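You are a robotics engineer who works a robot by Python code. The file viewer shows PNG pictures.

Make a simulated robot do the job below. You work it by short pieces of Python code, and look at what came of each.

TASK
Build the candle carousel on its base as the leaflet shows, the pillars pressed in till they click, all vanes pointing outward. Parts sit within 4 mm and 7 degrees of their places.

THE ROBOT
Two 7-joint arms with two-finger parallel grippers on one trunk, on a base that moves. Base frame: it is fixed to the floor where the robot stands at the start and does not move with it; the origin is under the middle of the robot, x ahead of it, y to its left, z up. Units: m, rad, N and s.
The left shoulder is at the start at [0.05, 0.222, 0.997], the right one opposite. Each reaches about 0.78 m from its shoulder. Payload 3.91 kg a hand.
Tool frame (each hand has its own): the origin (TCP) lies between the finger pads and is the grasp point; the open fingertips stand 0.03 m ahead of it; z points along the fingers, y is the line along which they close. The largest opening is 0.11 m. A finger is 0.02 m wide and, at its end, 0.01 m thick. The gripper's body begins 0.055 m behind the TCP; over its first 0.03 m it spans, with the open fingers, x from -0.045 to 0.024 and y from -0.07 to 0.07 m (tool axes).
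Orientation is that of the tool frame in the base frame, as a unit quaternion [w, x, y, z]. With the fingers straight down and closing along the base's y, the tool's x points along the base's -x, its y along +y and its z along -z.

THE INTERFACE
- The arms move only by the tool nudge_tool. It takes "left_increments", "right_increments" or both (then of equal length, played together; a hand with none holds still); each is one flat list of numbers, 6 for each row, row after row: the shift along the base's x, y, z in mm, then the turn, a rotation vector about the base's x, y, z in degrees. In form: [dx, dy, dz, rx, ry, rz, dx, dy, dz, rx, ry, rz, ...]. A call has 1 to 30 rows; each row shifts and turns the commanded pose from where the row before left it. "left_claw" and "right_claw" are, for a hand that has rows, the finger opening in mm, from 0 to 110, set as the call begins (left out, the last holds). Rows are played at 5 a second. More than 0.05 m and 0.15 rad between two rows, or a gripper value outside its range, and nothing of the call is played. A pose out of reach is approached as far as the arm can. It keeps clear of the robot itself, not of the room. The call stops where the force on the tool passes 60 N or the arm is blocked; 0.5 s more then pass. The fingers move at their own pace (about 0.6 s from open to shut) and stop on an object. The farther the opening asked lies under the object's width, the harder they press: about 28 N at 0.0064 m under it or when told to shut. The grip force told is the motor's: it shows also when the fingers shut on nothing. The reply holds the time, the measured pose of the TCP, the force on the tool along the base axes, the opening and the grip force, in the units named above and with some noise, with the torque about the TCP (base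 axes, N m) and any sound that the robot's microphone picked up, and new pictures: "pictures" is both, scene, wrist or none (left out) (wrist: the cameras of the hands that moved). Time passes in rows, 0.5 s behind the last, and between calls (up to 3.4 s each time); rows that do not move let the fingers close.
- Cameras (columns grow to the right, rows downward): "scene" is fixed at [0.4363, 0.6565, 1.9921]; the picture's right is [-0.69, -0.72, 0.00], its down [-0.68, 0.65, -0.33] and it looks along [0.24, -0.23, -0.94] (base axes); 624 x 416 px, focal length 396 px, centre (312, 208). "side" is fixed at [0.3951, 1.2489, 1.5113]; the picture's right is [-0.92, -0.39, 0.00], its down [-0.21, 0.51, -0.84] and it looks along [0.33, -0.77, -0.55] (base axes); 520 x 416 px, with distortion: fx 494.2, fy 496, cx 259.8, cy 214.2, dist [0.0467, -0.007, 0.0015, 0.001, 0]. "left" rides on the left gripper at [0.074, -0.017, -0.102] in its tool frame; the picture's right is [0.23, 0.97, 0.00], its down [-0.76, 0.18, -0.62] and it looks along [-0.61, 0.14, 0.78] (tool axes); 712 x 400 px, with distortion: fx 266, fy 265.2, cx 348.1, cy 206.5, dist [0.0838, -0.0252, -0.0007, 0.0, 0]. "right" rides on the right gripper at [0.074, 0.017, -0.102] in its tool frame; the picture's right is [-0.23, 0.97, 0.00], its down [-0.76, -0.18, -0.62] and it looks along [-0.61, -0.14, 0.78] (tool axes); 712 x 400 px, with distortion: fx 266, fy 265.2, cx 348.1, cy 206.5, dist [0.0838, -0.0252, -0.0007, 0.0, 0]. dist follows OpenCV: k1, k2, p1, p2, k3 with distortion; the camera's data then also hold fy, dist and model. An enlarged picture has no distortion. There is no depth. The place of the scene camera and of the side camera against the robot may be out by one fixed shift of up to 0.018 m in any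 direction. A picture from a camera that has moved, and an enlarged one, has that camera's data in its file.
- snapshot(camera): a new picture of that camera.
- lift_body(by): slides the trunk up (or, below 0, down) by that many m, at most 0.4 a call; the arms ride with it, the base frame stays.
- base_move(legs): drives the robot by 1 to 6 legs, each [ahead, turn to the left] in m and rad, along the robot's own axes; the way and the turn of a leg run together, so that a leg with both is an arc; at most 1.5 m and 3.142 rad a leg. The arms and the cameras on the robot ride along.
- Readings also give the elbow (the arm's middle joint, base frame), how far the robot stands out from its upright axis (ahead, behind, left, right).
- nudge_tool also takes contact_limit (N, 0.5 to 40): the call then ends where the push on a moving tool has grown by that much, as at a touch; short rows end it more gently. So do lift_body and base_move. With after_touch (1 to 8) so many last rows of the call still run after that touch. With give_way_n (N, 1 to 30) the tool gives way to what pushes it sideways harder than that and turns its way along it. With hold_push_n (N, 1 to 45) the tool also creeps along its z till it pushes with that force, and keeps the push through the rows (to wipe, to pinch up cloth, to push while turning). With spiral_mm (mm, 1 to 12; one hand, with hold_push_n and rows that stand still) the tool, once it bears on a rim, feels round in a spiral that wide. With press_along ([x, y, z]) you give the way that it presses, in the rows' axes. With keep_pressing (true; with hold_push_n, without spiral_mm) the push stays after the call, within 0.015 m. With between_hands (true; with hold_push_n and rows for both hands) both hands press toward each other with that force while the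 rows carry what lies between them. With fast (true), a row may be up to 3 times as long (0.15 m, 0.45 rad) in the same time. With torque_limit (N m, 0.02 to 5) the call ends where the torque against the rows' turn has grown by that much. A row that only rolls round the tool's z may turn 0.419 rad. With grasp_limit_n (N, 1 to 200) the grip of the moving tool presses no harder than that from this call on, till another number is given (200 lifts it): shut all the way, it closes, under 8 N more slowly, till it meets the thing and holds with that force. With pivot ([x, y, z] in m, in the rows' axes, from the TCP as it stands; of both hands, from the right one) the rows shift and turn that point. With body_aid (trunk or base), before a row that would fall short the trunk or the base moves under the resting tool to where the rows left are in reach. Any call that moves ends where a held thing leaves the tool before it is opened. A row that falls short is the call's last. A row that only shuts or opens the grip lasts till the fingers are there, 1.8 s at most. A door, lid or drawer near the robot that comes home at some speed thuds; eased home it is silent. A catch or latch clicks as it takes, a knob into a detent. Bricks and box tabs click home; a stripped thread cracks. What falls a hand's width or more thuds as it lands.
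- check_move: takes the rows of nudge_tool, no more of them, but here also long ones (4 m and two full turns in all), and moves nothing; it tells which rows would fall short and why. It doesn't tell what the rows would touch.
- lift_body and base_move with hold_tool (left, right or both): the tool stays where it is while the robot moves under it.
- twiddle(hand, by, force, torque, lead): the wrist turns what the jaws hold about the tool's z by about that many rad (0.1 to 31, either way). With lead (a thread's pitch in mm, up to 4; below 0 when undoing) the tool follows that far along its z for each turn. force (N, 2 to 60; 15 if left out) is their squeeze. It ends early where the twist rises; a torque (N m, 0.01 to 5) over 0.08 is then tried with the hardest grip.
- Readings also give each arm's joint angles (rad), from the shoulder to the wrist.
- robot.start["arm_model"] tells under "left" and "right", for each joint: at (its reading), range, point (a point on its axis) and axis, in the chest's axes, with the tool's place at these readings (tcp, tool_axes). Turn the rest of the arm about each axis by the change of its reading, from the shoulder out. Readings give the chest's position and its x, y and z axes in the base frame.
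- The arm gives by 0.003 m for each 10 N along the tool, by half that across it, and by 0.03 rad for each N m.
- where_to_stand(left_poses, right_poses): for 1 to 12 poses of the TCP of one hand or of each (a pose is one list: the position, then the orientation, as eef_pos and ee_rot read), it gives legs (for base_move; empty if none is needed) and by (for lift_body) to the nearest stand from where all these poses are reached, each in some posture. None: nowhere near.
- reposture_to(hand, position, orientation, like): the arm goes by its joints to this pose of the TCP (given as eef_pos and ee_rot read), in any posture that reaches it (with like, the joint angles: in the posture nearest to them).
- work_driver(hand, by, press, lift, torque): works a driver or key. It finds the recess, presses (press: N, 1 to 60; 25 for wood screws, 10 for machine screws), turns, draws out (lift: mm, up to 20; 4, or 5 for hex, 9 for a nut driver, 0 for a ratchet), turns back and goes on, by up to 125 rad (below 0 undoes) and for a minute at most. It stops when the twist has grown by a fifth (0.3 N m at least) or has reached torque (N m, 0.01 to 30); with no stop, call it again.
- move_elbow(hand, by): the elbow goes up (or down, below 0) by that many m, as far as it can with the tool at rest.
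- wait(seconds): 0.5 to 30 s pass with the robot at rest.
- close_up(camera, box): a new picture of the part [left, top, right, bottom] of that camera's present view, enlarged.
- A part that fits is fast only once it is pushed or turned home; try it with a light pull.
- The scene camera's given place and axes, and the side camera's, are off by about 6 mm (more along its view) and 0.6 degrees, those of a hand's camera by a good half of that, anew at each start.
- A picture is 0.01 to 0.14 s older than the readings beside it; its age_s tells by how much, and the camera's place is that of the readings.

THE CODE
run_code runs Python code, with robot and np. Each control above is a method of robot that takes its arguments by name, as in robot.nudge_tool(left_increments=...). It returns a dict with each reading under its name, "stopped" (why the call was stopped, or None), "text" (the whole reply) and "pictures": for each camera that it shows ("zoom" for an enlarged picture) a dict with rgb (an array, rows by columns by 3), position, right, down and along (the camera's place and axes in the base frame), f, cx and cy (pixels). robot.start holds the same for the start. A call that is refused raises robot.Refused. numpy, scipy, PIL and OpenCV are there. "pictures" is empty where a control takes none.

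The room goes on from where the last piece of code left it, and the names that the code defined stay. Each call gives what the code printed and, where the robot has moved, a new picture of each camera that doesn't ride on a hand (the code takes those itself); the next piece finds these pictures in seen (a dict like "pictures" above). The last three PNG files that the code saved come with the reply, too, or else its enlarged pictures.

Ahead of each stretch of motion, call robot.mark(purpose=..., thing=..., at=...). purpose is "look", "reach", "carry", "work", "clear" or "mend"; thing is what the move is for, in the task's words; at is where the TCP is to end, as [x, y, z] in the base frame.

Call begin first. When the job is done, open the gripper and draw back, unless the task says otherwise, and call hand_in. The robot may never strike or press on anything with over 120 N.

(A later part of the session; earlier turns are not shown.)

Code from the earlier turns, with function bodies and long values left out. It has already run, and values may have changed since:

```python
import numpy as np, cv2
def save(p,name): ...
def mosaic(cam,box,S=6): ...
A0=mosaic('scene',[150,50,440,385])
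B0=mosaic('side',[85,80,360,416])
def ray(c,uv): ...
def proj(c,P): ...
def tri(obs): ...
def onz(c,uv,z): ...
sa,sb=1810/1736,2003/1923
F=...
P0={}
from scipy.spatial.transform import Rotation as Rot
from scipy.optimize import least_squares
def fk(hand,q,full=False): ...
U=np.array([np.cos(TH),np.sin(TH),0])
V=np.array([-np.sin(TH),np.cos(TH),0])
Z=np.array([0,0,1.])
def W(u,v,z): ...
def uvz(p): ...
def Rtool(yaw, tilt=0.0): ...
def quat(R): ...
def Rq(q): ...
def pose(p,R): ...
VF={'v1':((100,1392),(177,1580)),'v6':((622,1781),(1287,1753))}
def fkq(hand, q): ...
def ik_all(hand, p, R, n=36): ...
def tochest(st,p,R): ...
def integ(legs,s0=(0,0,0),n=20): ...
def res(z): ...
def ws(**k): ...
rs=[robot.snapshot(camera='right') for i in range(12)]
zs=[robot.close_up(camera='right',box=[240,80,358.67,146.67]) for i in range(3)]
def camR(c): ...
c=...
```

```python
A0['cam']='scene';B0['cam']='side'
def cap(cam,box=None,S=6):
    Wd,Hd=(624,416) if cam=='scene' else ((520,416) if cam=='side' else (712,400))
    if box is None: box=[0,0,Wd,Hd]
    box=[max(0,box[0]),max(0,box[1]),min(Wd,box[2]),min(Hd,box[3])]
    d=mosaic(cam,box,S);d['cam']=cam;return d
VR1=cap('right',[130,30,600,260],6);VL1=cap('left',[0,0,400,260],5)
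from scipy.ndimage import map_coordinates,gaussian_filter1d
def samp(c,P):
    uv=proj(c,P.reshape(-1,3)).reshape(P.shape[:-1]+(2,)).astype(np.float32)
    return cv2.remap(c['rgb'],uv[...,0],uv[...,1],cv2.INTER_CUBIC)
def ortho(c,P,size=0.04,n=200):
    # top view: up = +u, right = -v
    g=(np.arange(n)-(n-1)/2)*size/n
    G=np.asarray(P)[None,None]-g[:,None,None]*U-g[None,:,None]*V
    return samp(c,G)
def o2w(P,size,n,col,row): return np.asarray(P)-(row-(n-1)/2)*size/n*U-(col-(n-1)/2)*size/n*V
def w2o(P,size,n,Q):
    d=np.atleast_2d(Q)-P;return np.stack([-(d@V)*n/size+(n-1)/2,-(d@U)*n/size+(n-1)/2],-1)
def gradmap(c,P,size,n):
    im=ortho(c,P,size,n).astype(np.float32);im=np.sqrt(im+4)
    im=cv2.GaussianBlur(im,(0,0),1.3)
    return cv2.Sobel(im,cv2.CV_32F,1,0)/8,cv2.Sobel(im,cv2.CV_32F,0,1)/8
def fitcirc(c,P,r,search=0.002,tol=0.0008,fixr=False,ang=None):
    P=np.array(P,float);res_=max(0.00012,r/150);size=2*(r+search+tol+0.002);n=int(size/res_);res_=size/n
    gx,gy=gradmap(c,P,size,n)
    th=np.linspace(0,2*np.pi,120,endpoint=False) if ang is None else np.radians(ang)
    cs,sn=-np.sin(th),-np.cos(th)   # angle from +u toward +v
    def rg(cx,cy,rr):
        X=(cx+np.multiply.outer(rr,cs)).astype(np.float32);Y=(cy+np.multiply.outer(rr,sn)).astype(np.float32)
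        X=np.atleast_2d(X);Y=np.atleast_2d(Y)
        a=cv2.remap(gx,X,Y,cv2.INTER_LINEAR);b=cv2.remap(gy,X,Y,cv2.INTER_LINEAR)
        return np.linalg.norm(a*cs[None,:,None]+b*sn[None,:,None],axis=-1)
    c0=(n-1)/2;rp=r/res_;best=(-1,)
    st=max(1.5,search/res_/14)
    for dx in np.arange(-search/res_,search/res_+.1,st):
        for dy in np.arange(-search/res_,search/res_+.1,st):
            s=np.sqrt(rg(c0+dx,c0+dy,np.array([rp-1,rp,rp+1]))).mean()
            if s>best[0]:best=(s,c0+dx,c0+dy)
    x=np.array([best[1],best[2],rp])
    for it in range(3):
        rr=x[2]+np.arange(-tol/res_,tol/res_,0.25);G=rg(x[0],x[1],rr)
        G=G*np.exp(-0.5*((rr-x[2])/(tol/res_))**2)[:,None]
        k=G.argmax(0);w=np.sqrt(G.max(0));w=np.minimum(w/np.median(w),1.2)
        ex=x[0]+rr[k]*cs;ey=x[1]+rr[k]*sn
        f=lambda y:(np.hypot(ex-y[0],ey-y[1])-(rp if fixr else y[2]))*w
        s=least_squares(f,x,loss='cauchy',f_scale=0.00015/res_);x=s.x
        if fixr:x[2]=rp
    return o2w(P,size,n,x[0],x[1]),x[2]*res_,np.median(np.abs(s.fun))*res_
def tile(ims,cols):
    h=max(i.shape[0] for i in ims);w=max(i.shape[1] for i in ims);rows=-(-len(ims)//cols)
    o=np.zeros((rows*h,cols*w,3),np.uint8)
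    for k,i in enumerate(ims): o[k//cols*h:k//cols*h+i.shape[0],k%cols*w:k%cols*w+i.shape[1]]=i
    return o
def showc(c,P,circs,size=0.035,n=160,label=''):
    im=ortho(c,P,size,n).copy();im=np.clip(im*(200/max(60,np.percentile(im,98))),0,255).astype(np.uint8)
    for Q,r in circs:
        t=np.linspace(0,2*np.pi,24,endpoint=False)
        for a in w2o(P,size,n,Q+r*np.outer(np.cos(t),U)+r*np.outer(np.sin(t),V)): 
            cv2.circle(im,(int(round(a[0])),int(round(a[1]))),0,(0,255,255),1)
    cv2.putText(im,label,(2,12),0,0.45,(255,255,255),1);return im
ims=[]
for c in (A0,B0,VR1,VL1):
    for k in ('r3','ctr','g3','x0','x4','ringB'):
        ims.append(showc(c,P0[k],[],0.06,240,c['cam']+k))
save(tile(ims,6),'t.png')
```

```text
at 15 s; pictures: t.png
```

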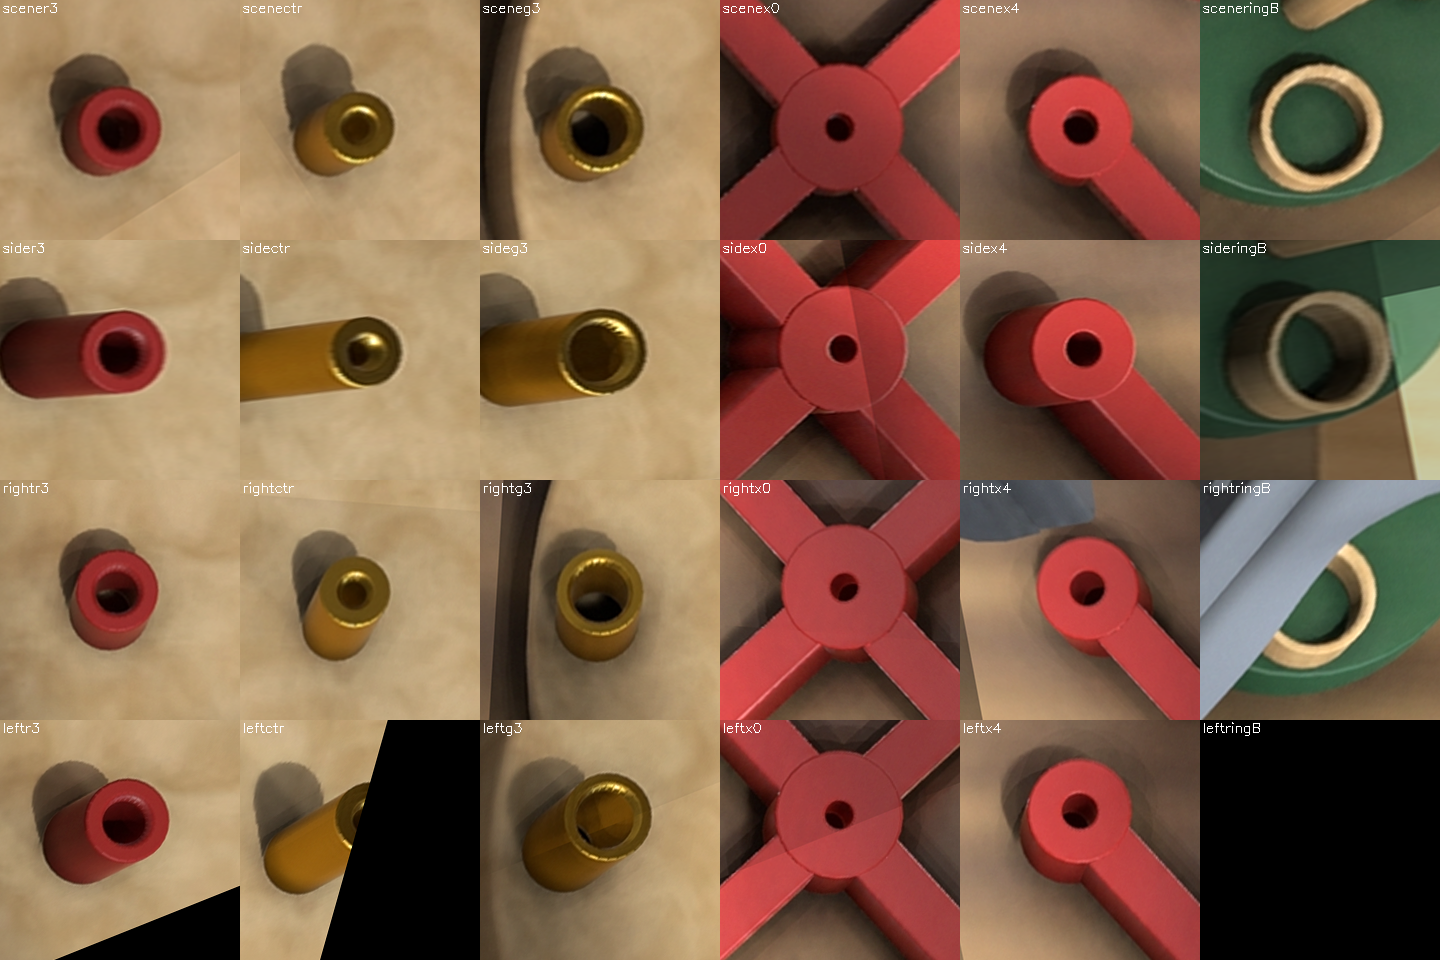

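```python
RAD={**{k:0.0102 for k in('r1','r2','r3','r4')},**{k:0.0106 for k in('g1','g2','g3','g4')},'ctr':0.0087,'x0':0.0155,**{k:0.0127 for k in('x1','x2','x3','x4')},'ringA':0.0158,'ringB':0.0158,'hub':0.0288}
P0['hub']=np.mean([P0['h%d'%i] for i in range(1,7)],0)
VIEWS={'A0':A0,'B0':B0,'R1':VR1,'L1':VL1}
OBS=[]
ini={'A0':(-0.002,0),'B0':(0.0025,-0.001),'R1':(0.0025,0.0008),'L1':(0.0055,-0.001)}
skip={'R1':['ringA','ringB'],'L1':['ringA','ringB','ctr','r1','r2','g1','g2','hub','g4','x1' if 0 else ''],'A0':[],'B0':[]}
ims=[]
for vn,c in VIEWS.items():
    for k in RAD:
        if k in skip[vn]: continue
        P=P0[k]+ini[vn][0]*U+ini[vn][1]*V
        Q,r_,e=fitcirc(c,P,RAD[k],search=0.002)
        OBS.append([vn,k,proj(c,Q)])
        ims.append(showc(c,Q,[(Q,r_)],2*RAD[k]+0.008,120,'%s %s %.1f'%(vn,k,r_*1000)))
save(tile(ims,12),'t.png')
```

```text
at 15 s; pictures: t.png
```

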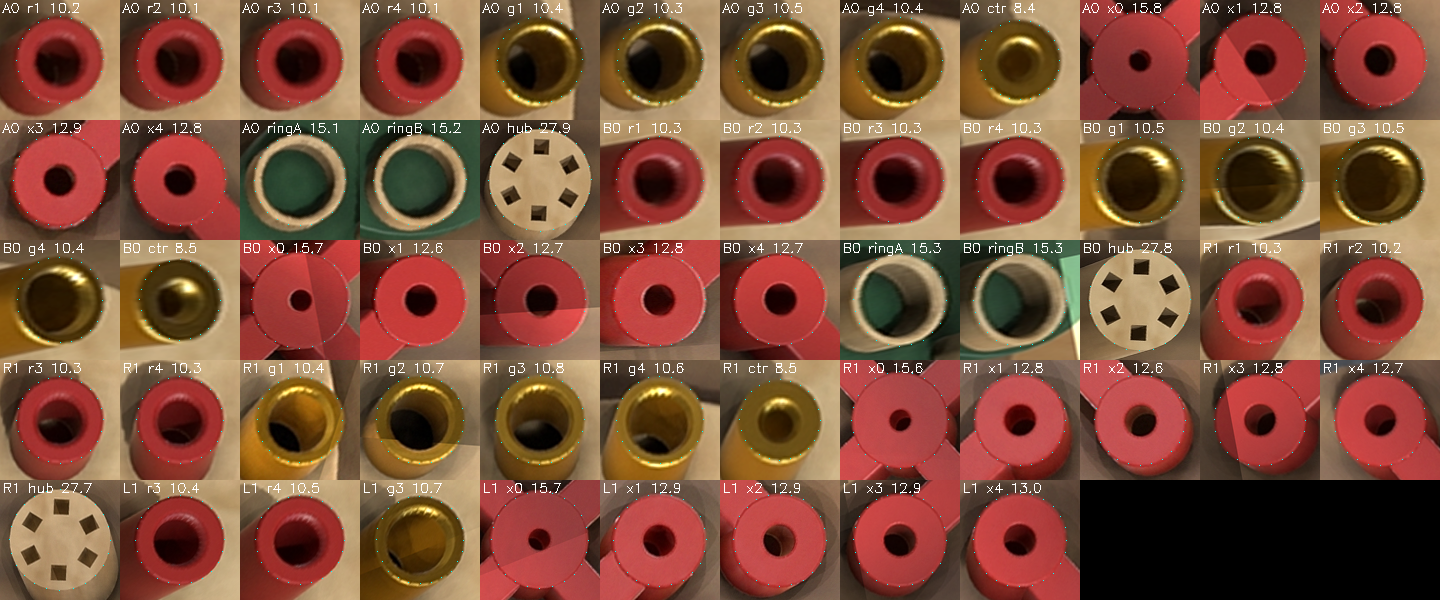

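```python
CAL={k:np.zeros(6) for k in('scene','side','left','right')}
def corr(c,cal=None,dv=None):
    cal=CAL[c['cam']] if cal is None else cal
    R=camR(c);p=np.array(c['position'])+R@cal[:3];R=R@Rot.from_rotvec(cal[3:]).as_matrix()
    if dv is not None:
        p=p+dv[:3];R=Rot.from_rotvec(dv[3:]).as_matrix()@R
    d=dict(c);d['position']=p;d['right'],d['down'],d['along']=R.T;return d
PF={k:P0[k].copy() for k in RAD};DV={}
EXTRA=[]
def BA(verbose=True,sp=0.0007,sr=0.001):
    global PF,DV
    names=sorted({o[1] for o in OBS});hv=[v for v in VIEWS if VIEWS[v]['cam'] in('left','right') and any(o[0]==v for o in OBS)]
    cams=list(CAL)
    x0=np.concatenate([CAL[k] for k in cams]+[DV.get(v,np.zeros(6)) for v in hv]+[PF[n] for n in names]+[np.zeros(3)])
    byv={}
    for o in OBS: byv.setdefault(o[0],[]).append(o)
    def unpack(x):
        cal={k:x[6*i:6*i+6] for i,k in enumerate(cams)};dv={v:x[24+6*i:30+6*i] for i,v in enumerate(hv)}
        b=24+6*len(hv);P={n:x[b+3*i:b+3*i+3] for i,n in enumerate(names)};return cal,dv,P,x[-3:]
    def f(x,rep=False):
        cal,dv,P,sh=unpack(x);out=[]
        for v,os_ in byv.items():
            c=corr(VIEWS[v],cal[VIEWS[v]['cam']],dv.get(v))
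            X=np.array([P[o[1]] for o in os_]);d=(X-c['position'])@c['along']
            e=(np.atleast_2d(proj(c,X))-np.array([o[2] for o in os_]))*d[:,None]/c['f']
            if rep: print(v,len(os_),'rms mm %.2f'%(np.sqrt((e**2).mean())*1000),'max',os_[np.abs(e).max(1).argmax()][1],'%.2f'%(np.abs(e).max()*1000),dv[v]*1000 if v in dv else '')
            out.append((e/np.array([o[3] if len(o)>3 else 0.00015 for o in os_])[:,None]).ravel())
        for k,c in(('scene',A0),('side',B0)):
            out+= [(cal[k][:3]-camR(c).T@sh)/np.array([.004,.004,.007]),cal[k][3:]/0.007]
        out.append(sh/0.008)
        for k in('left','right'): out+=[cal[k][:3]/0.0025,cal[k][3:]/0.004]
        for v in hv: out+=[dv[v][:3]/sp,dv[v][3:]/sr]
        for g in(['r1','r2','r3','r4'],['g1','g2','g3','g4'],['x0','x1','x2','x3','x4']):
            z=np.array([P[n][2] for n in g]);out.append((z-z.mean())/0.0001)
        for fn in EXTRA: out.append(np.ravel(fn(cal,dv,P)))
        return np.concatenate(out)
    s=least_squares(f,x0,x_scale=0.001,loss='soft_l1',f_scale=2.0)
    cal,dv,P,sh=unpack(s.x);CAL.update(cal);DV.update(dv);PF.update(P)
    if verbose:
        f(s.x,True)
        cov=np.linalg.inv(s.jac.T@s.jac);sd=np.sqrt(np.diag(cov))
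        for i,k in enumerate(cams):print(k,np.round(cal[k]*1000,1),'+-',np.round(sd[6*i:6*i+6]*1000,1))
        b=24+6*len(hv)+3*names.index('ctr');print('ctr',uvz(PF['ctr']),sd[b:b+3]*1000)
BA()
for k in PF: print(k,uvz(PF[k]),end=' | ')
a=cap('right',[180,150,290,215],6);b=cap('right',[420,110,530,175],6)
c_=cap('side',[355,60,440,190],6)
save(tile([a['rgb'],b['rgb']],2),'t.png');save(c_,'t2.png')
FT=dict(a=a,b=b,c=c_)
```

```text
A0 17 rms mm 0.07 max x1 0.20 
B0 17 rms mm 0.05 max x3 0.15 
R1 15 rms mm 0.08 max g3 0.30 [-0.0303 -0.0705  0.2425  0.2285  0.0396 -0.0154]
L1 8 rms mm 0.10 max x0 0.26 [ 0.0257  0.0499 -0.2708 -0.1062  0.172   0.0843]
scene [-4.5  1.9  1.4  2.9 -0.7  3.8] +- [3.5 3.2 4.6 2.7 2.7 2.4]
side [-0.5 -5.1 -5.8 -6.2 -1.4  2.4] +- [3.4 3.3 5.  1.2 2.3 1.6]
left [ 0.3 -1.7  3.8  3.5  1.  -1. ] +- [2.  2.1 2.5 2.5 2.4 2.4]
right [-0.9  1.6 -3.2  0.1  2.9  2.6] +- [2.2 2.1 2.4 2.1 2.4 2.3]
ctr [0.779  0.1127 0.909 ] [3.3002 2.9195 4.4556]
r1 [0.8291 0.0621 0.903 ] | r2 [0.7281 0.0625 0.903 ] | r3 [0.7284 0.1634 0.903 ] | r4 [0.8294 0.1631 0.903 ] | g1 [0.7787 0.0067 0.905 ] | g2 [0.6729 0.1131 0.9051] | g3 [0.7793 0.2189 0.905 ] | g4 [0.8852 0.1124 0.9051] | ctr [0.779  0.1127 0.909 ] | x0 [0.7093 0.4007 0.877 ] | x1 [0.7576 0.348  0.8771] | x2 [0.6568 0.3524 0.877 ] | x3 [0.661  0.4533 0.877 ] | x4 [0.7618 0.4489 0.877 ] | ringA [ 0.9529 -0.0676  0.9015] | ringB [ 0.9038 -0.0957  0.9014] | hub [0.9016 0.3866 0.889 ] |
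at 15 s; pictures: t.png, t2.png
```

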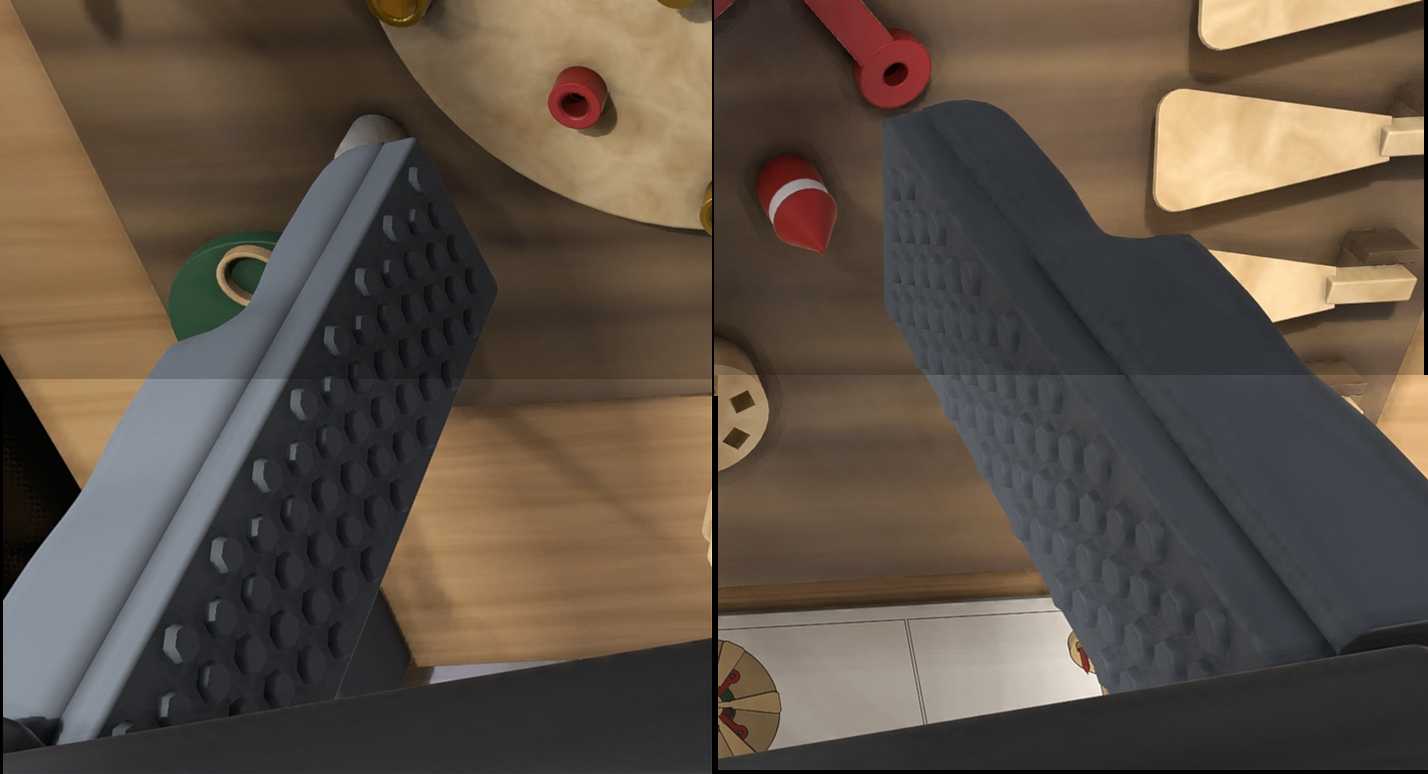

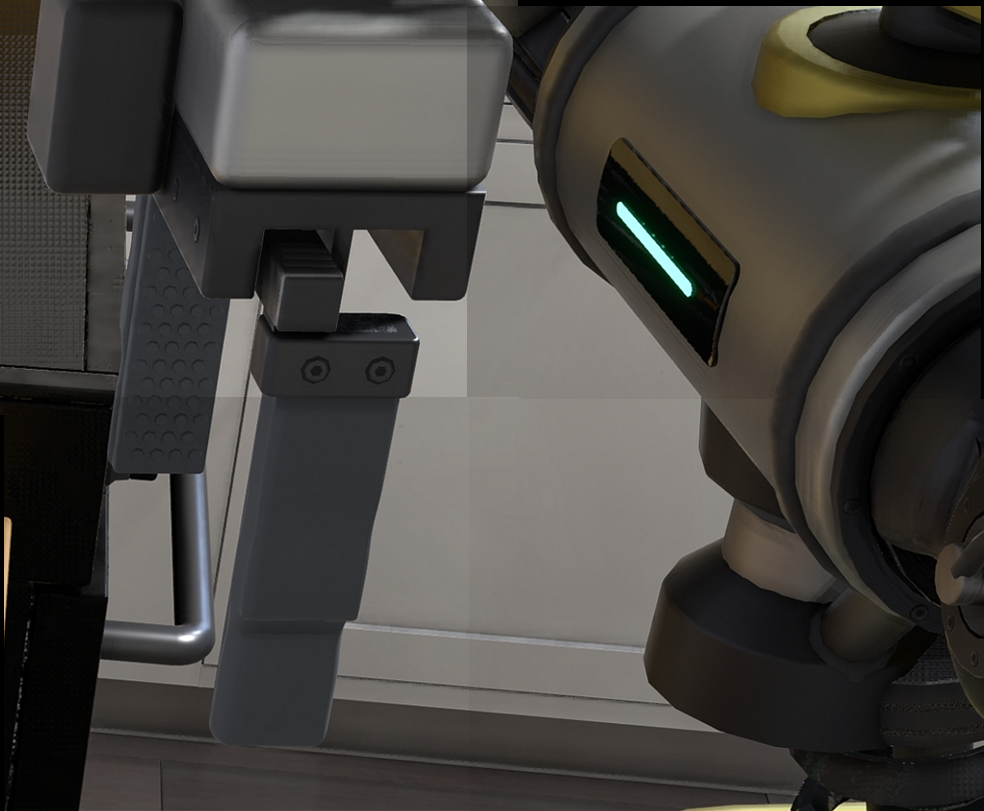

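```python
MNT={'left':(np.array([0.074,-0.01725,-0.102]),np.array([[0.2272,0.9738,0],[-0.7613,0.1777,-0.6235],[-0.6073,0.1416,0.7818]]).T),
     'right':(np.array([0.074,0.01725,-0.102]),np.array([[-0.2272,0.9738,0],[-0.7613,-0.1777,-0.6235],[-0.6073,-0.1416,0.7818]]).T)}
for h in MNT:
    u_,s_,vt=np.linalg.svd(MNT[h][1]);MNT[h]=(MNT[h][0],u_@vt)
def tool_of(c):
    # tool pose that belongs to the (uncorrected) camera data
    t,Rm=MNT[c['cam']];R=camR(c)@Rm.T;return np.array(c['position'])-R@t,R
def intool(c,cal=None):
    # the calibrated camera expressed in the tool frame
    d=dict(c);t,Rm=MNT[c['cam']];d['position']=t;d['right'],d['down'],d['along']=Rm.T
    return corr(d,cal)
def ony(c,uv,y):
    o,d=ray(c,uv);return o+d*(y-o[1])/d[1]
z6=np.zeros(6)
for c,uv,y in((a,(415,138),-.055),(a,(497,290),-.055),(b,(172,120),.055),(b,(172,314),.055)):
    print(ony(intool(c,z6),uv,y),ony(intool(c),uv,y))
print(tool_of(VR1)[0],tool_of(VL1)[0])
a2=cap('left',[175,105,290,170],6);b2=cap('left',[400,160,515,225],6)
def crop(c,x0,y0,x1,y1,s=1):
    d=dict(c);d['rgb']=c['rgb'][int(y0):int(y1),int(x0):int(x1)];d['cx']=c['cx']-int(x0);d['cy']=c['cy']-int(y0)
    if s!=1:
        d['rgb']=cv2.resize(d['rgb'],None,fx=s,fy=s,interpolation=cv2.INTER_CUBIC);d['f']=c['f']*s;d['cx']=(d['cx']+.5)*s-.5;d['cy']=(d['cy']+.5)*s-.5
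    return d
def bright(im,t=210): return np.clip(im*(t/max(40,np.percentile(im,97))),0,255).astype(np.uint8)
save(tile([bright(a2['rgb']),bright(b2['rgb'])],2),'t.png')
```

```text
[ 0.0082 -0.055   0.0295] [ 0.0092 -0.055   0.0259]
[-0.0106 -0.055   0.0296] [-0.0096 -0.055   0.026 ]
[0.0058 0.055  0.0357] [0.0063 0.055  0.0325]
[-0.0149  0.055   0.0362] [-0.0144  0.055   0.033 ]
[0.534  0.3655 1.3428] [0.4618 0.6882 1.2647]
at 15 s; pictures: none, as the robot has not moved
```

View /workdir/runs/start0/t.png

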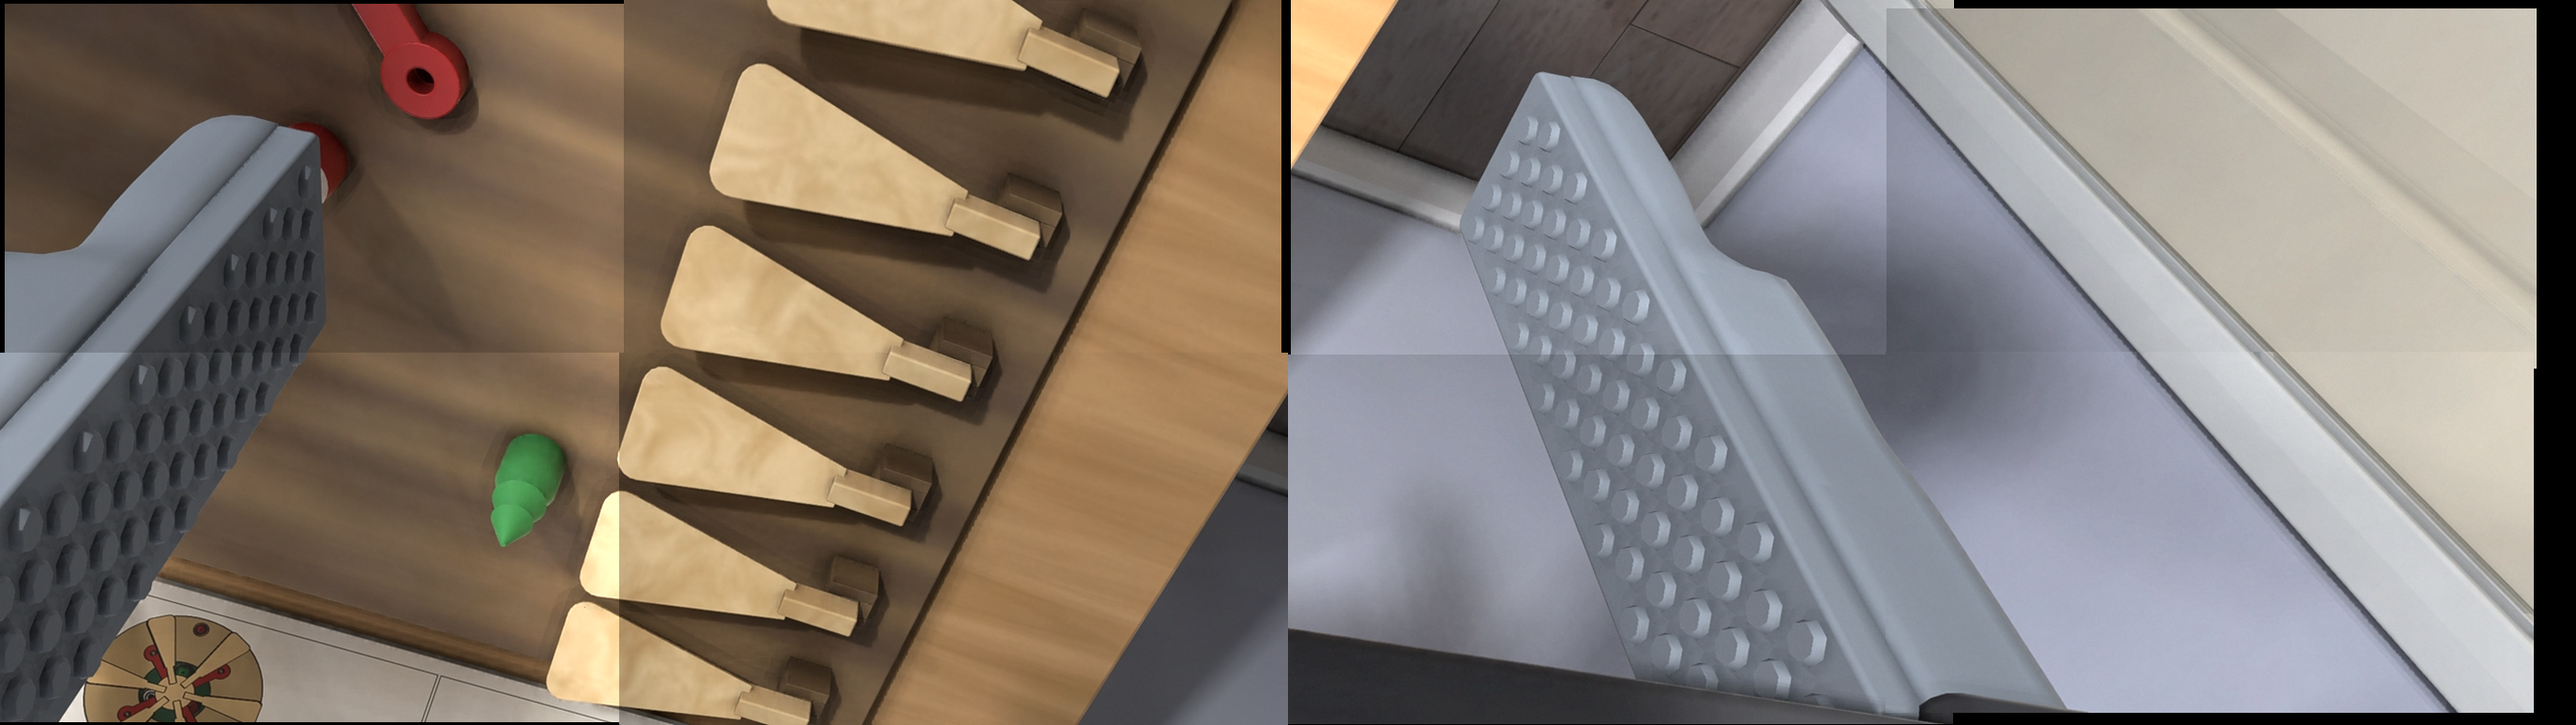

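```python
PADS={('right',-1):a,('right',1):b,('left',-1):a2,('left',1):b2}
def padview(c,y,cal=None):
    xs=np.arange(-0.02,0.02,0.0001);zs=np.arange(0.042,-0.035,-0.0001)
    G=np.stack(np.broadcast_arrays(xs[None,:],np.full((1,1),y),zs[:,None]),-1)
    im=samp(intool(c,cal),G)
    g=cv2.createCLAHE(4.0,(3,5)).apply(cv2.cvtColor(im,cv2.COLOR_RGB2GRAY));im=cv2.cvtColor(g,cv2.COLOR_GRAY2RGB)
    for x in(-0.01,0.01): im[::4,int(round((x+0.02)/0.0001))]=(255,255,0)
    im[120,::4]=(255,255,0);im[420,::4]=(255,255,0)
    return im
save(tile([padview(c,s*0.055,z6) for (h,s),c in PADS.items()],4),'t.png')
```

```text
at 15 s; pictures: t.png
```

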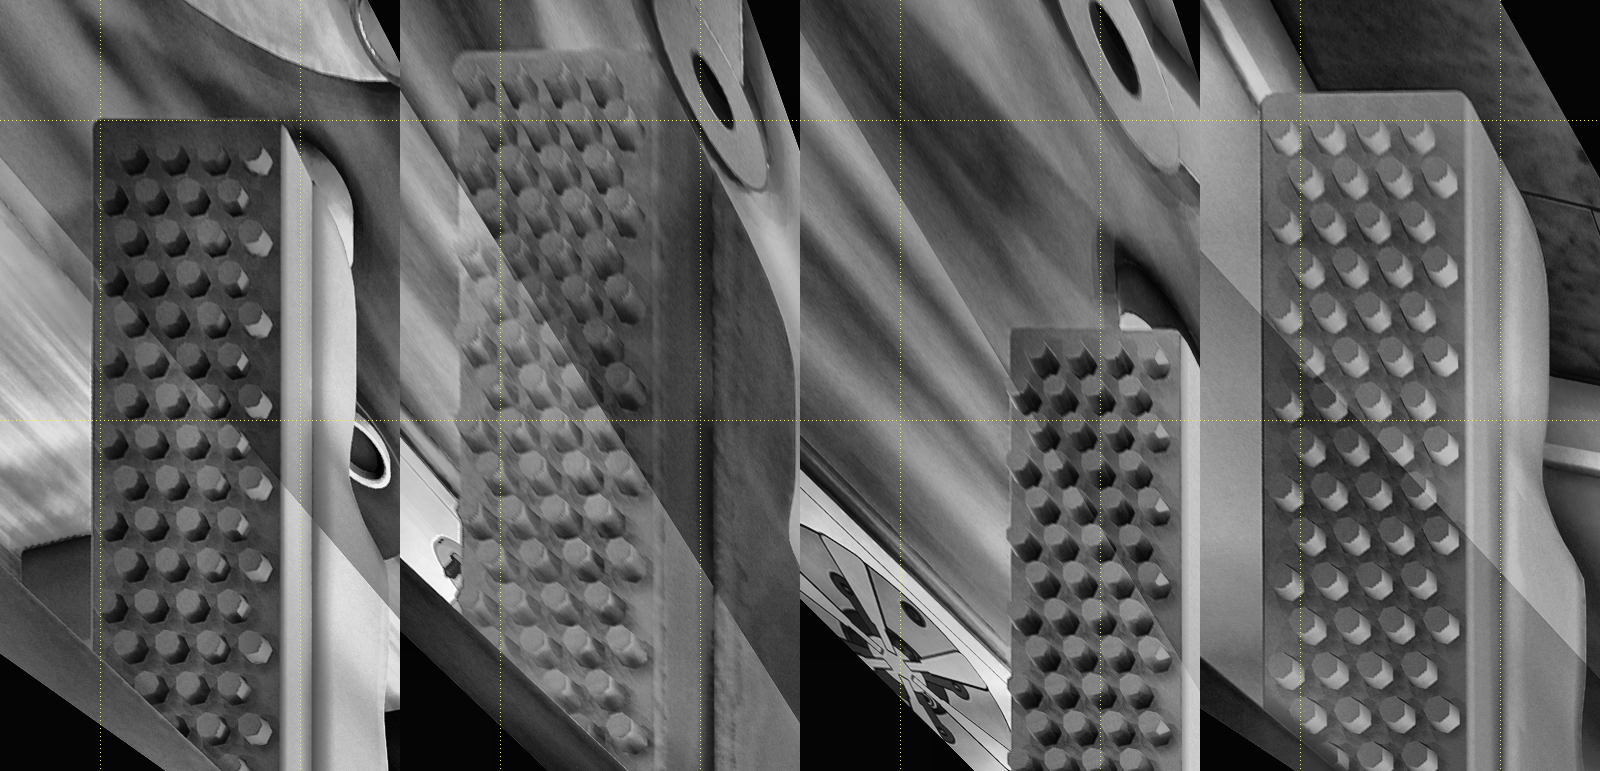

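```python
def padpix(key,col,row):
    c=intool(PADS[key],z6);return proj(c,np.array([-0.02+col*1e-4,key[1]*0.055,0.042-row*1e-4]))
PD={('right',-1):dict(tl=(93,119),tr=(281,119),br=(281,740),bl=(92,600),n1=(176,160),n2=(171,647),k=12),
    ('right',1):dict(tl=(53,51),tr=(257,51),br=(251,740),n1=(160,85),n2=(160,604),k=12),
    ('left',-1):dict(tl=(210,329),tr=(381,329),br=(382,740),bl=(209,560),n1=(283,358),n2=(283,724),k=10),
    ('left',1):dict(tl=(61,92),tr=(266,92),br=(264,740),bl=(63,680),n1=(175,135),n2=(170,668),k=12)}
PDP={key:{n:(padpix(key,*v) if n!='k' else v) for n,v in d.items()} for key,d in PD.items()}
def padres(cal,dv,P):
    w,dd,s=P['pad'];out=[(w-0.02)/0.0006,(dd-0.0005)/0.0004]
    for key,d in PDP.items():
        c=intool(PADS[key],cal[key[0]]);y=key[1]*(0.055+dd)
        g={n:ony(c,d[n],y) for n in d if n!='k'}
        sg=0.00025
        out+=[(g['tl'][0]+w/2)/sg,(g['tl'][2]-0.03)/sg,(g['tr'][0]-w/2)/sg,(g['tr'][2]-0.03)/sg,(g['br'][0]-w/2)/sg,(g['n1'][2]-g['n2'][2]-d['k']*s)/0.0003]
        if 'bl' in g: out.append((g['bl'][0]+w/2)/sg)
    return np.array(out)
EXTRA[:]=[padres];PF['pad']=np.array([0.02,0.0005,0.0042])
import inspect
XN=['pad']
def BA(verbose=True,sp=0.0007,sr=0.001):
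    names=sorted({o[1] for o in OBS}|set(XN));hv=[v for v in VIEWS if VIEWS[v]['cam'] in('left','right') and any(o[0]==v for o in OBS)]
    cams=list(CAL)
    x0=np.concatenate([CAL[k] for k in cams]+[DV.get(v,np.zeros(6)) for v in hv]+[PF[n] for n in names]+[np.zeros(3)])
    byv={}
    for o in OBS: byv.setdefault(o[0],[]).append(o)
    VS={v:{k:x for k,x in VIEWS[v].items() if k!='rgb'} for v in byv}
    def unpack(x):
        cal={k:x[6*i:6*i+6] for i,k in enumerate(cams)};dv={v:x[24+6*i:30+6*i] for i,v in enumerate(hv)}
        b=24+6*len(hv);P={n:x[b+3*i:b+3*i+3] for i,n in enumerate(names)};return cal,dv,P,x[-3:]
    RS=[camR(A0),camR(B0)]
    def f(x,rep=False):
        cal,dv,P,sh=unpack(x);out=[]
        for v,os_ in byv.items():
            c=corr(VS[v],cal[VS[v]['cam']],dv.get(v))
            X=np.array([P[o[1]] for o in os_]);d=(X-c['position'])@c['along']
            e=(np.atleast_2d(proj(c,X))-np.array([o[2] for o in os_]))*d[:,None]/c['f']
            if rep: print(v,len(os_),'rms mm %.2f'%(np.sqrt((e**2).mean())*1000),'max',os_[np.abs(e).max(1).argmax()][1],'%.2f'%(np.abs(e).max()*1000),np.round(dv[v]*1000,1) if v in dv else '')
            out.append((e/np.array([o[3] if len(o)>3 else 0.00015 for o in os_])[:,None]).ravel())
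        for k,R_ in zip(('scene','side'),RS):
            out+= [(cal[k][:3]-R_.T@sh)/np.array([.004,.004,.007]),cal[k][3:]/0.007]
        out.append(sh/0.008)
        for k in('left','right'): out+=[cal[k][:3]/0.003,cal[k][3:]/0.005]
        for v in hv: out+=[dv[v][:3]/sp,dv[v][3:]/sr]
        for g in(['r1','r2','r3','r4'],['g1','g2','g3','g4'],['x0','x1','x2','x3','x4']):
            z=np.array([P[n][2] for n in g]);out.append((z-z.mean())/0.0001)
        for fn in EXTRA:
            out.append(np.ravel(fn(cal,dv,P)))
            if rep: print('extra',np.round(np.abs(out[-1]).max(),1))
        return np.concatenate(out)
    s=least_squares(f,x0,x_scale=0.001,loss='soft_l1',f_scale=2.0,max_nfev=25)
    cal,dv,P,sh=unpack(s.x);CAL.update(cal);DV.update(dv);PF.update(P)
    if verbose:
        f(s.x,True)
        cov=np.linalg.inv(s.jac.T@s.jac);sd=np.sqrt(np.diag(cov))
        for i,k in enumerate(cams):print(k,np.round(cal[k]*1000,1),'+-',np.round(sd[6*i:6*i+6]*1000,1))
        b=24+6*len(hv)+3*names.index('ctr');print('ctr',uvz(PF['ctr']),sd[b:b+3]*1000,'pad',PF['pad']*1000)
BA()
for k in PF: print(k,uvz(PF[k]),end=' | ')
cA,cB=corr(A0),corr(B0)
print()
for k,(p_,q_) in {**F,**VF}.items():
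    if k in PF: continue
    p,e=tri([(cA,np.array(p_)*sa),(cB,np.array(q_)*sb)]);P0[k]=p;print(k,uvz(p),round(e[0]*1000,1),end=' | ')
save(tile([padview(c,s*(0.055+PF['pad'][1])) for (h,s),c in PADS.items()],4)[::2,::2],'t.png')
```

```text
A0 17 rms mm 0.07 max x1 0.20 
B0 17 rms mm 0.05 max x3 0.14 
R1 15 rms mm 0.09 max g3 0.30 [ 0.2  0.1  0.   0.7  0.2 -0.4]
L1 8 rms mm 0.10 max x0 0.24 [-0.2 -0.2 -0.1 -0.8  0.1  0.5]
extra 2.0
scene [-6.5  4.6 -4.7  3.7  0.3  6.4] +- [2.8 2.5 2.3 2.3 2.5 1.5]
side [ -3.8  -0.9 -13.7  -6.2   0.6   4.1] +- [2.  1.9 2.7 1.  1.5 1.2]
left [ 4.5 -1.4  5.2  3.4 -0.4  2. ] +- [0.3 0.3 1.  2.  1.7 1.1]
right [ 0.5 -0.4 -5.  -0.8  0.7  3.9] +- [0.3 0.3 1.  1.7 1.7 1.2]
ctr [0.7793 0.1121 0.904 ] [1.681  1.2348 2.424 ] pad [19.401   0.5427  4.1852]
r1 [0.8297 0.0608 0.8979] | r2 [0.7277 0.0615 0.8979] | r3 [0.7283 0.1634 0.8979] | r4 [0.8303 0.1628 0.8979] | g1 [0.7786 0.005  0.9   ] | g2 [0.6721 0.1128 0.9   ] | g3 [0.7798 0.2193 0.9   ] | g4 [0.8865 0.1114 0.9   ] | ctr [0.7793 0.1121 0.904 ] | x0 [0.7097 0.4029 0.8717] | x1 [0.7582 0.3497 0.8717] | x2 [0.6565 0.3544 0.8717] | x3 [0.6611 0.4562 0.8717] | x4 [0.7628 0.4515 0.8717] | ringA [ 0.9544 -0.0705  0.8964] | ringB [ 0.9047 -0.0988  0.8962] | hub [0.9038 0.3882 0.8838] | pad [ 0.0191 -0.0036  0.0042] | 
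spin_tip [ 0.9377 -0.0999  1.0646] 0.2 | spin_sh [ 0.9376 -0.0998  0.9691] 0.1 | p1 [0.9738 0.1059 1.0129] 0.1 | p2 [0.9745 0.1703 1.0124] 0.0 | p3 [0.9747 0.236  1.0129] 0.1 | p4 [0.9752 0.301  1.0131] 0.0 | c1 [ 0.7421 -0.1286  0.9403] 0.1 | c2 [ 0.6721 -0.1274  0.9408] 0.1 | c3 [ 0.7426 -0.0681  0.9407] 0.0 | c4 [ 0.6726 -0.0681  0.9406] 0.1 | snow [ 0.8586 -0.0381  0.9137] 0.1 | santa [0.809  0.4171 0.9163] 0.2 | tree [0.908  0.5163 0.9163] 0.4 | h1 [0.912  0.3719 0.8838] 0.1 | h2 [0.8941 0.372  0.8829] 0.1 | h3 [0.8851 0.3892 0.8836] 0.1 | h4 [0.8952 0.4043 0.8833] 0.2 | h5 [0.9138 0.4035 0.8832] 0.1 | h6 [0.922  0.3874 0.8836] 0.0 | m1 [ 1.0114 -0.1686  0.8593] 0.0 | m2 [ 0.6325 -0.1661  0.8594] 0.2 | m3 [1.0177 0.6902 0.8581] 0.0 | t1 [ 0.6171 -0.2651  0.8476] 0.1 | v1 [0.9836 0.6572 0.888 ] 0.1 | v6 [0.6717 0.66   0.8896] 0.3 |
at 15 s; pictures: t.png
```

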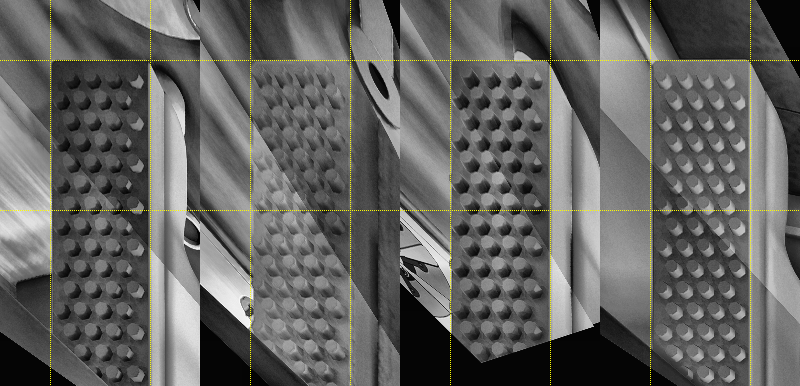

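```python
def sideview(c,P,z0,z1,w=0.04,res=0.0002,dirv=None,label=''):
    d=np.asarray(P)-c['position'];d[2]=0;d/=np.linalg.norm(d);e=np.cross(d,Z) if dirv is None else dirv
    xs=np.arange(-w/2,w/2,res);zs=np.arange(z1,z0,-res)
    G=np.array([P[0],P[1],0])[None,None]+xs[None,:,None]*e+zs[:,None,None]*Z
    im=bright(samp(c,G)).copy()
    for z in np.arange(np.ceil(z0*100)/100,z1,0.01):
        r_=int(round((z1-z)/res));im[min(r_,len(zs)-1),::5]=(0,255,255);cv2.putText(im,'%d'%round(z*1000),(0,r_-2),0,0.35,(0,255,255),1)
    for x in np.arange(-0.05,0.051,0.01):
        k=int(round((x+w/2)/res))
        if 0<=k<len(xs): im[::(5 if abs(x)<1e-6 else 12),k]=(0,255,255)
    cv2.putText(im,label,(30,12),0,0.45,(255,255,255),1)
    return im
cA,cB=corr(A0),corr(B0)
ims=[sideview(cB,P0['spin_tip'],0.85,1.07,0.11,0.00025),sideview(cB,P0['p4'],0.85,1.07,0.045,0.00025),sideview(cB,P0['c4'],0.85,1.07,0.045,0.00025),sideview(cB,P0['snow'],0.85,1.07,0.045,0.00025),sideview(cB,P0['santa'],0.85,1.07,0.045,0.00025),sideview(cB,P0['tree'],0.85,1.07,0.045,0.00025),sideview(cB,PF['ctr'],0.85,1.07,0.04,0.00025),sideview(cB,PF['hub'],0.85,1.07,0.07,0.00025)]
save(np.hstack(ims),'t.png')
```

```text
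at 15 s; pictures: t.png
```

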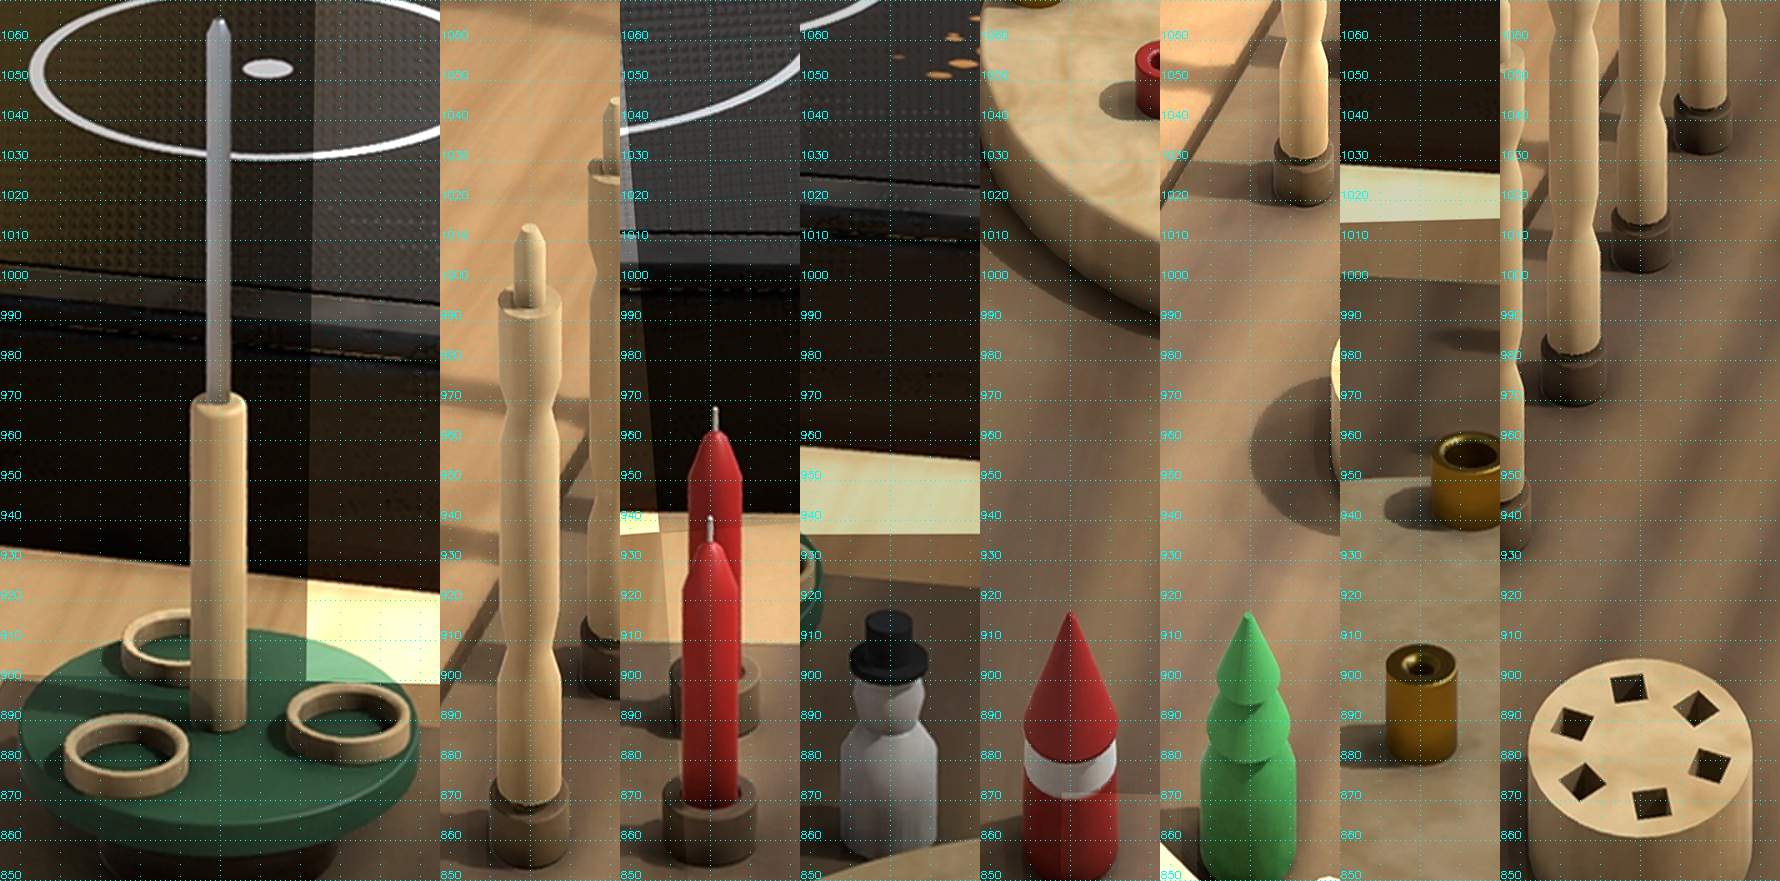

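```python
from scipy.spatial.transform import Slerp
LOG=[]
def cur(h):
    return tool_of(cam_now(h))
def cam_now(h):
    c=robot.snapshot(camera=h)['pictures'][h];c['cam']=h;return c
def yawtilt(R):
    z=R[:,2];y=R[:,1];yaw=np.degrees(np.arctan2(-(y@U),y@V));d=np.cos(np.radians(yaw))*U+np.sin(np.radians(yaw))*V
    return round(yaw,2),round(np.degrees(np.arctan2(z@d,-z[2])),2),round(np.degrees(np.arcsin(y[2])),2)
def plan(start,wps,v=0.04,w=0.12,blend=0.05,n=None,ease=2.0):
    # wps: (p,R) ; v, w: top step a row. Rounded corners, eased ends.
    ps=[np.array(start[0])]+[np.array(a[0]) for a in wps];Rs=[start[1]]+[a[1] for a in wps]
    ro=Rot.from_matrix(np.array(Rs));m=len(ps)-1
    L=np.array([max(np.linalg.norm(ps[i+1]-ps[i])/v,(ro[i+1]*ro[i].inv()).magnitude()/w,1e-6) for i in range(m)])
    T=np.r_[0,np.cumsum(L)];sl=Slerp(T,ro)
    def lin(t): return np.array([np.interp(t,T,[p[k] for p in ps]) for k in range(3)])
    bl=[0]+[min(blend/v,L[i-1]/2,L[i]/2) for i in range(1,m)]+[0]
    def at(t):
        for i in range(1,m):
            if abs(t-T[i])<bl[i]:
                s=(t-T[i]+bl[i])/(2*bl[i]);a,b=T[i]-bl[i],T[i]+bl[i]
                p=(1-s)**2*lin(a)+2*s*(1-s)*ps[i]+s*s*lin(b)
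                r1=Slerp([0,1],Rot.concatenate([sl(a),ro[i]]))(s);r2=Slerp([0,1],Rot.concatenate([ro[i],sl(min(b,T[-1]))]))(s)
                return p,Slerp([0,1],Rot.concatenate([r1,r2]))(s).as_matrix()
        return lin(t),sl(min(t,T[-1])).as_matrix()
    N=int(np.ceil(T[-1]+ease)) if n is None else n
    k=np.arange(N)+.5;sp=np.minimum(1,np.minimum(k,N-k)/max(ease,.5));ts=np.r_[0,np.cumsum(sp)];ts*=T[-1]/ts[-1]
    return [at(t) for t in ts]
def rows(tr):
    o=[]
    for (p0,R0_),(p1,R1_) in zip(tr[:-1],tr[1:]):
        o+=list((p1-p0)*1000)+list(np.degrees(Rot.from_matrix(R1_@R0_.T).as_rotvec()))
    return [round(float(x),4) for x in o]
def brief(r,hs):
    LOG.append(r)
    for h in hs:
        p,R=cur(h)
        print(h,'cam-tcp',uvz(p),yawtilt(R),'read',uvz(r[h+'_eef_pos']),'F',np.round(uvz(r[h+'_ft_force']),1),'T',np.round(uvz(r[h+'_ft_torque']),2),'w',r[h+'_grip_width'],'g',r[h+'_finger_force'],'q',r[h+'_joint angles'],'elb',uvz(r[h+'_elbow']))
    known=('t:','left_','right_','trunk','robot x','stands','chest')
    print('t',r['t'],'chest z',r['chest position'][2],[l for l in r['text'].split('\n') if not l.startswith(known)])
def chk(**tr):
    n=max(len(t) for t in tr.values());k={h+'_increments':rows(t+[t[-1]]*(n-len(t))) for h,t in tr.items()}
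    if n>31: k={h+'_increments':rows((t+[t[-1]]*(n-len(t)))[::-2][::-1] if (n-1)%2==0 else [t[0]]+(t+[t[-1]]*(n-len(t)))[::-2][::-1]) for h,t in tr.items()}
    print(n-1,'rows:',robot.check_move(**k)['text'])
def run(left=None,right=None,quiet=False,**kw):
    tr={h:t for h,t in(('left',left),('right',right)) if t is not None}
    n=max(len(t) for t in tr.values());tr={h:t+[t[-1]]*(n-len(t)) for h,t in tr.items()}
    for i in range(0,n-1,30):
        r=robot.nudge_tool(**{h+'_increments':rows(t[i:i+31]) for h,t in tr.items()},**kw)
        if r['stopped']: break
    if not quiet or r['stopped']: brief(r,list(tr))
    else: LOG.append(r)
    return r
def mark(purpose,thing,p): robot.mark(purpose=purpose,thing=thing,at=[round(float(x),4) for x in p])
SP=(P0['spin_tip']+P0['spin_sh'])/2
s=cur('right');print(uvz(s[0]),yawtilt(s[1]))
hov=np.array([SP[0],SP[1],1.085])
trR=plan(s,[(hov+0.05*Z-0.02*U,Rtool(0)),(hov,Rtool(0))]);chk(right=trR)
chk(right=plan(s,[(hov,Rtool(0)),(hov-0.04*Z,Rtool(0)),(hov+0.04*Z,Rtool(0)),(PF['ctr']+0.2*Z,Rtool(0))],v=0.05))
```

```text
[0.5996 0.2434 1.3428] (np.float64(8.83), np.float64(0.01), np.float64(-0.11))
17 rows: every row is in reach
21 rows: every row is in reach
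at 15 s; pictures: scene, side
```

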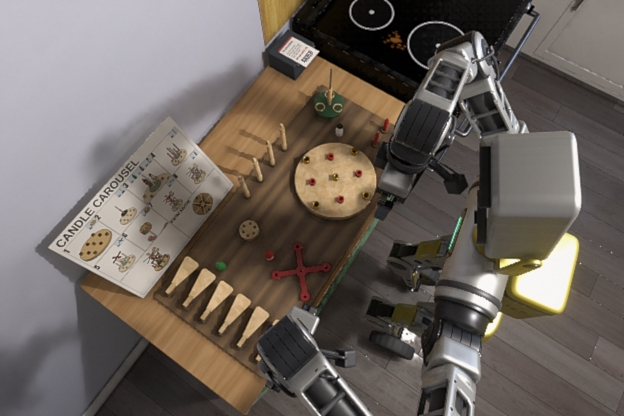

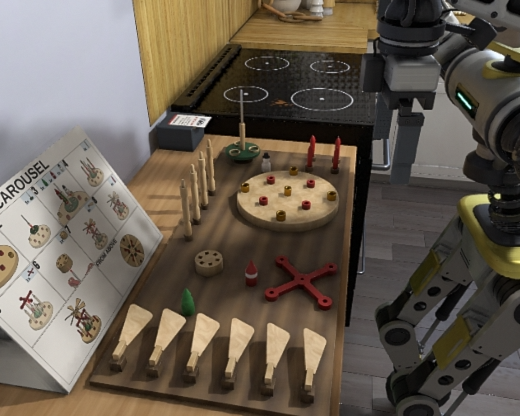

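```python
mark('reach','turntable spindle',hov)
r=run(right=trR,right_claw=36)
VR2=cap('right',S=3);save(VR2['rgb'][::2,::2],'t.png')
```

```text
right cam-tcp [ 0.9374 -0.101   1.0846] (np.float64(-0.03), np.float64(-0.05), np.float64(-0.04)) read [ 0.9379 -0.0991  1.0846] F [ 0.4  0.7 -0.3] T [-0.01 -0.02 -0.01] w 0.0361 g 0.0 q [1.916, 0.719, -1.908, 0.951, -1.302, 1.637, -2.791] elb [ 0.6606 -0.1784  1.2499]
t 19.2 chest z 1.1774 ["right joints allow a turn about the tool's z of: [5.934, -0.175]", 'stops so far: 1']
at 19 s; pictures: scene, side, t.png
```

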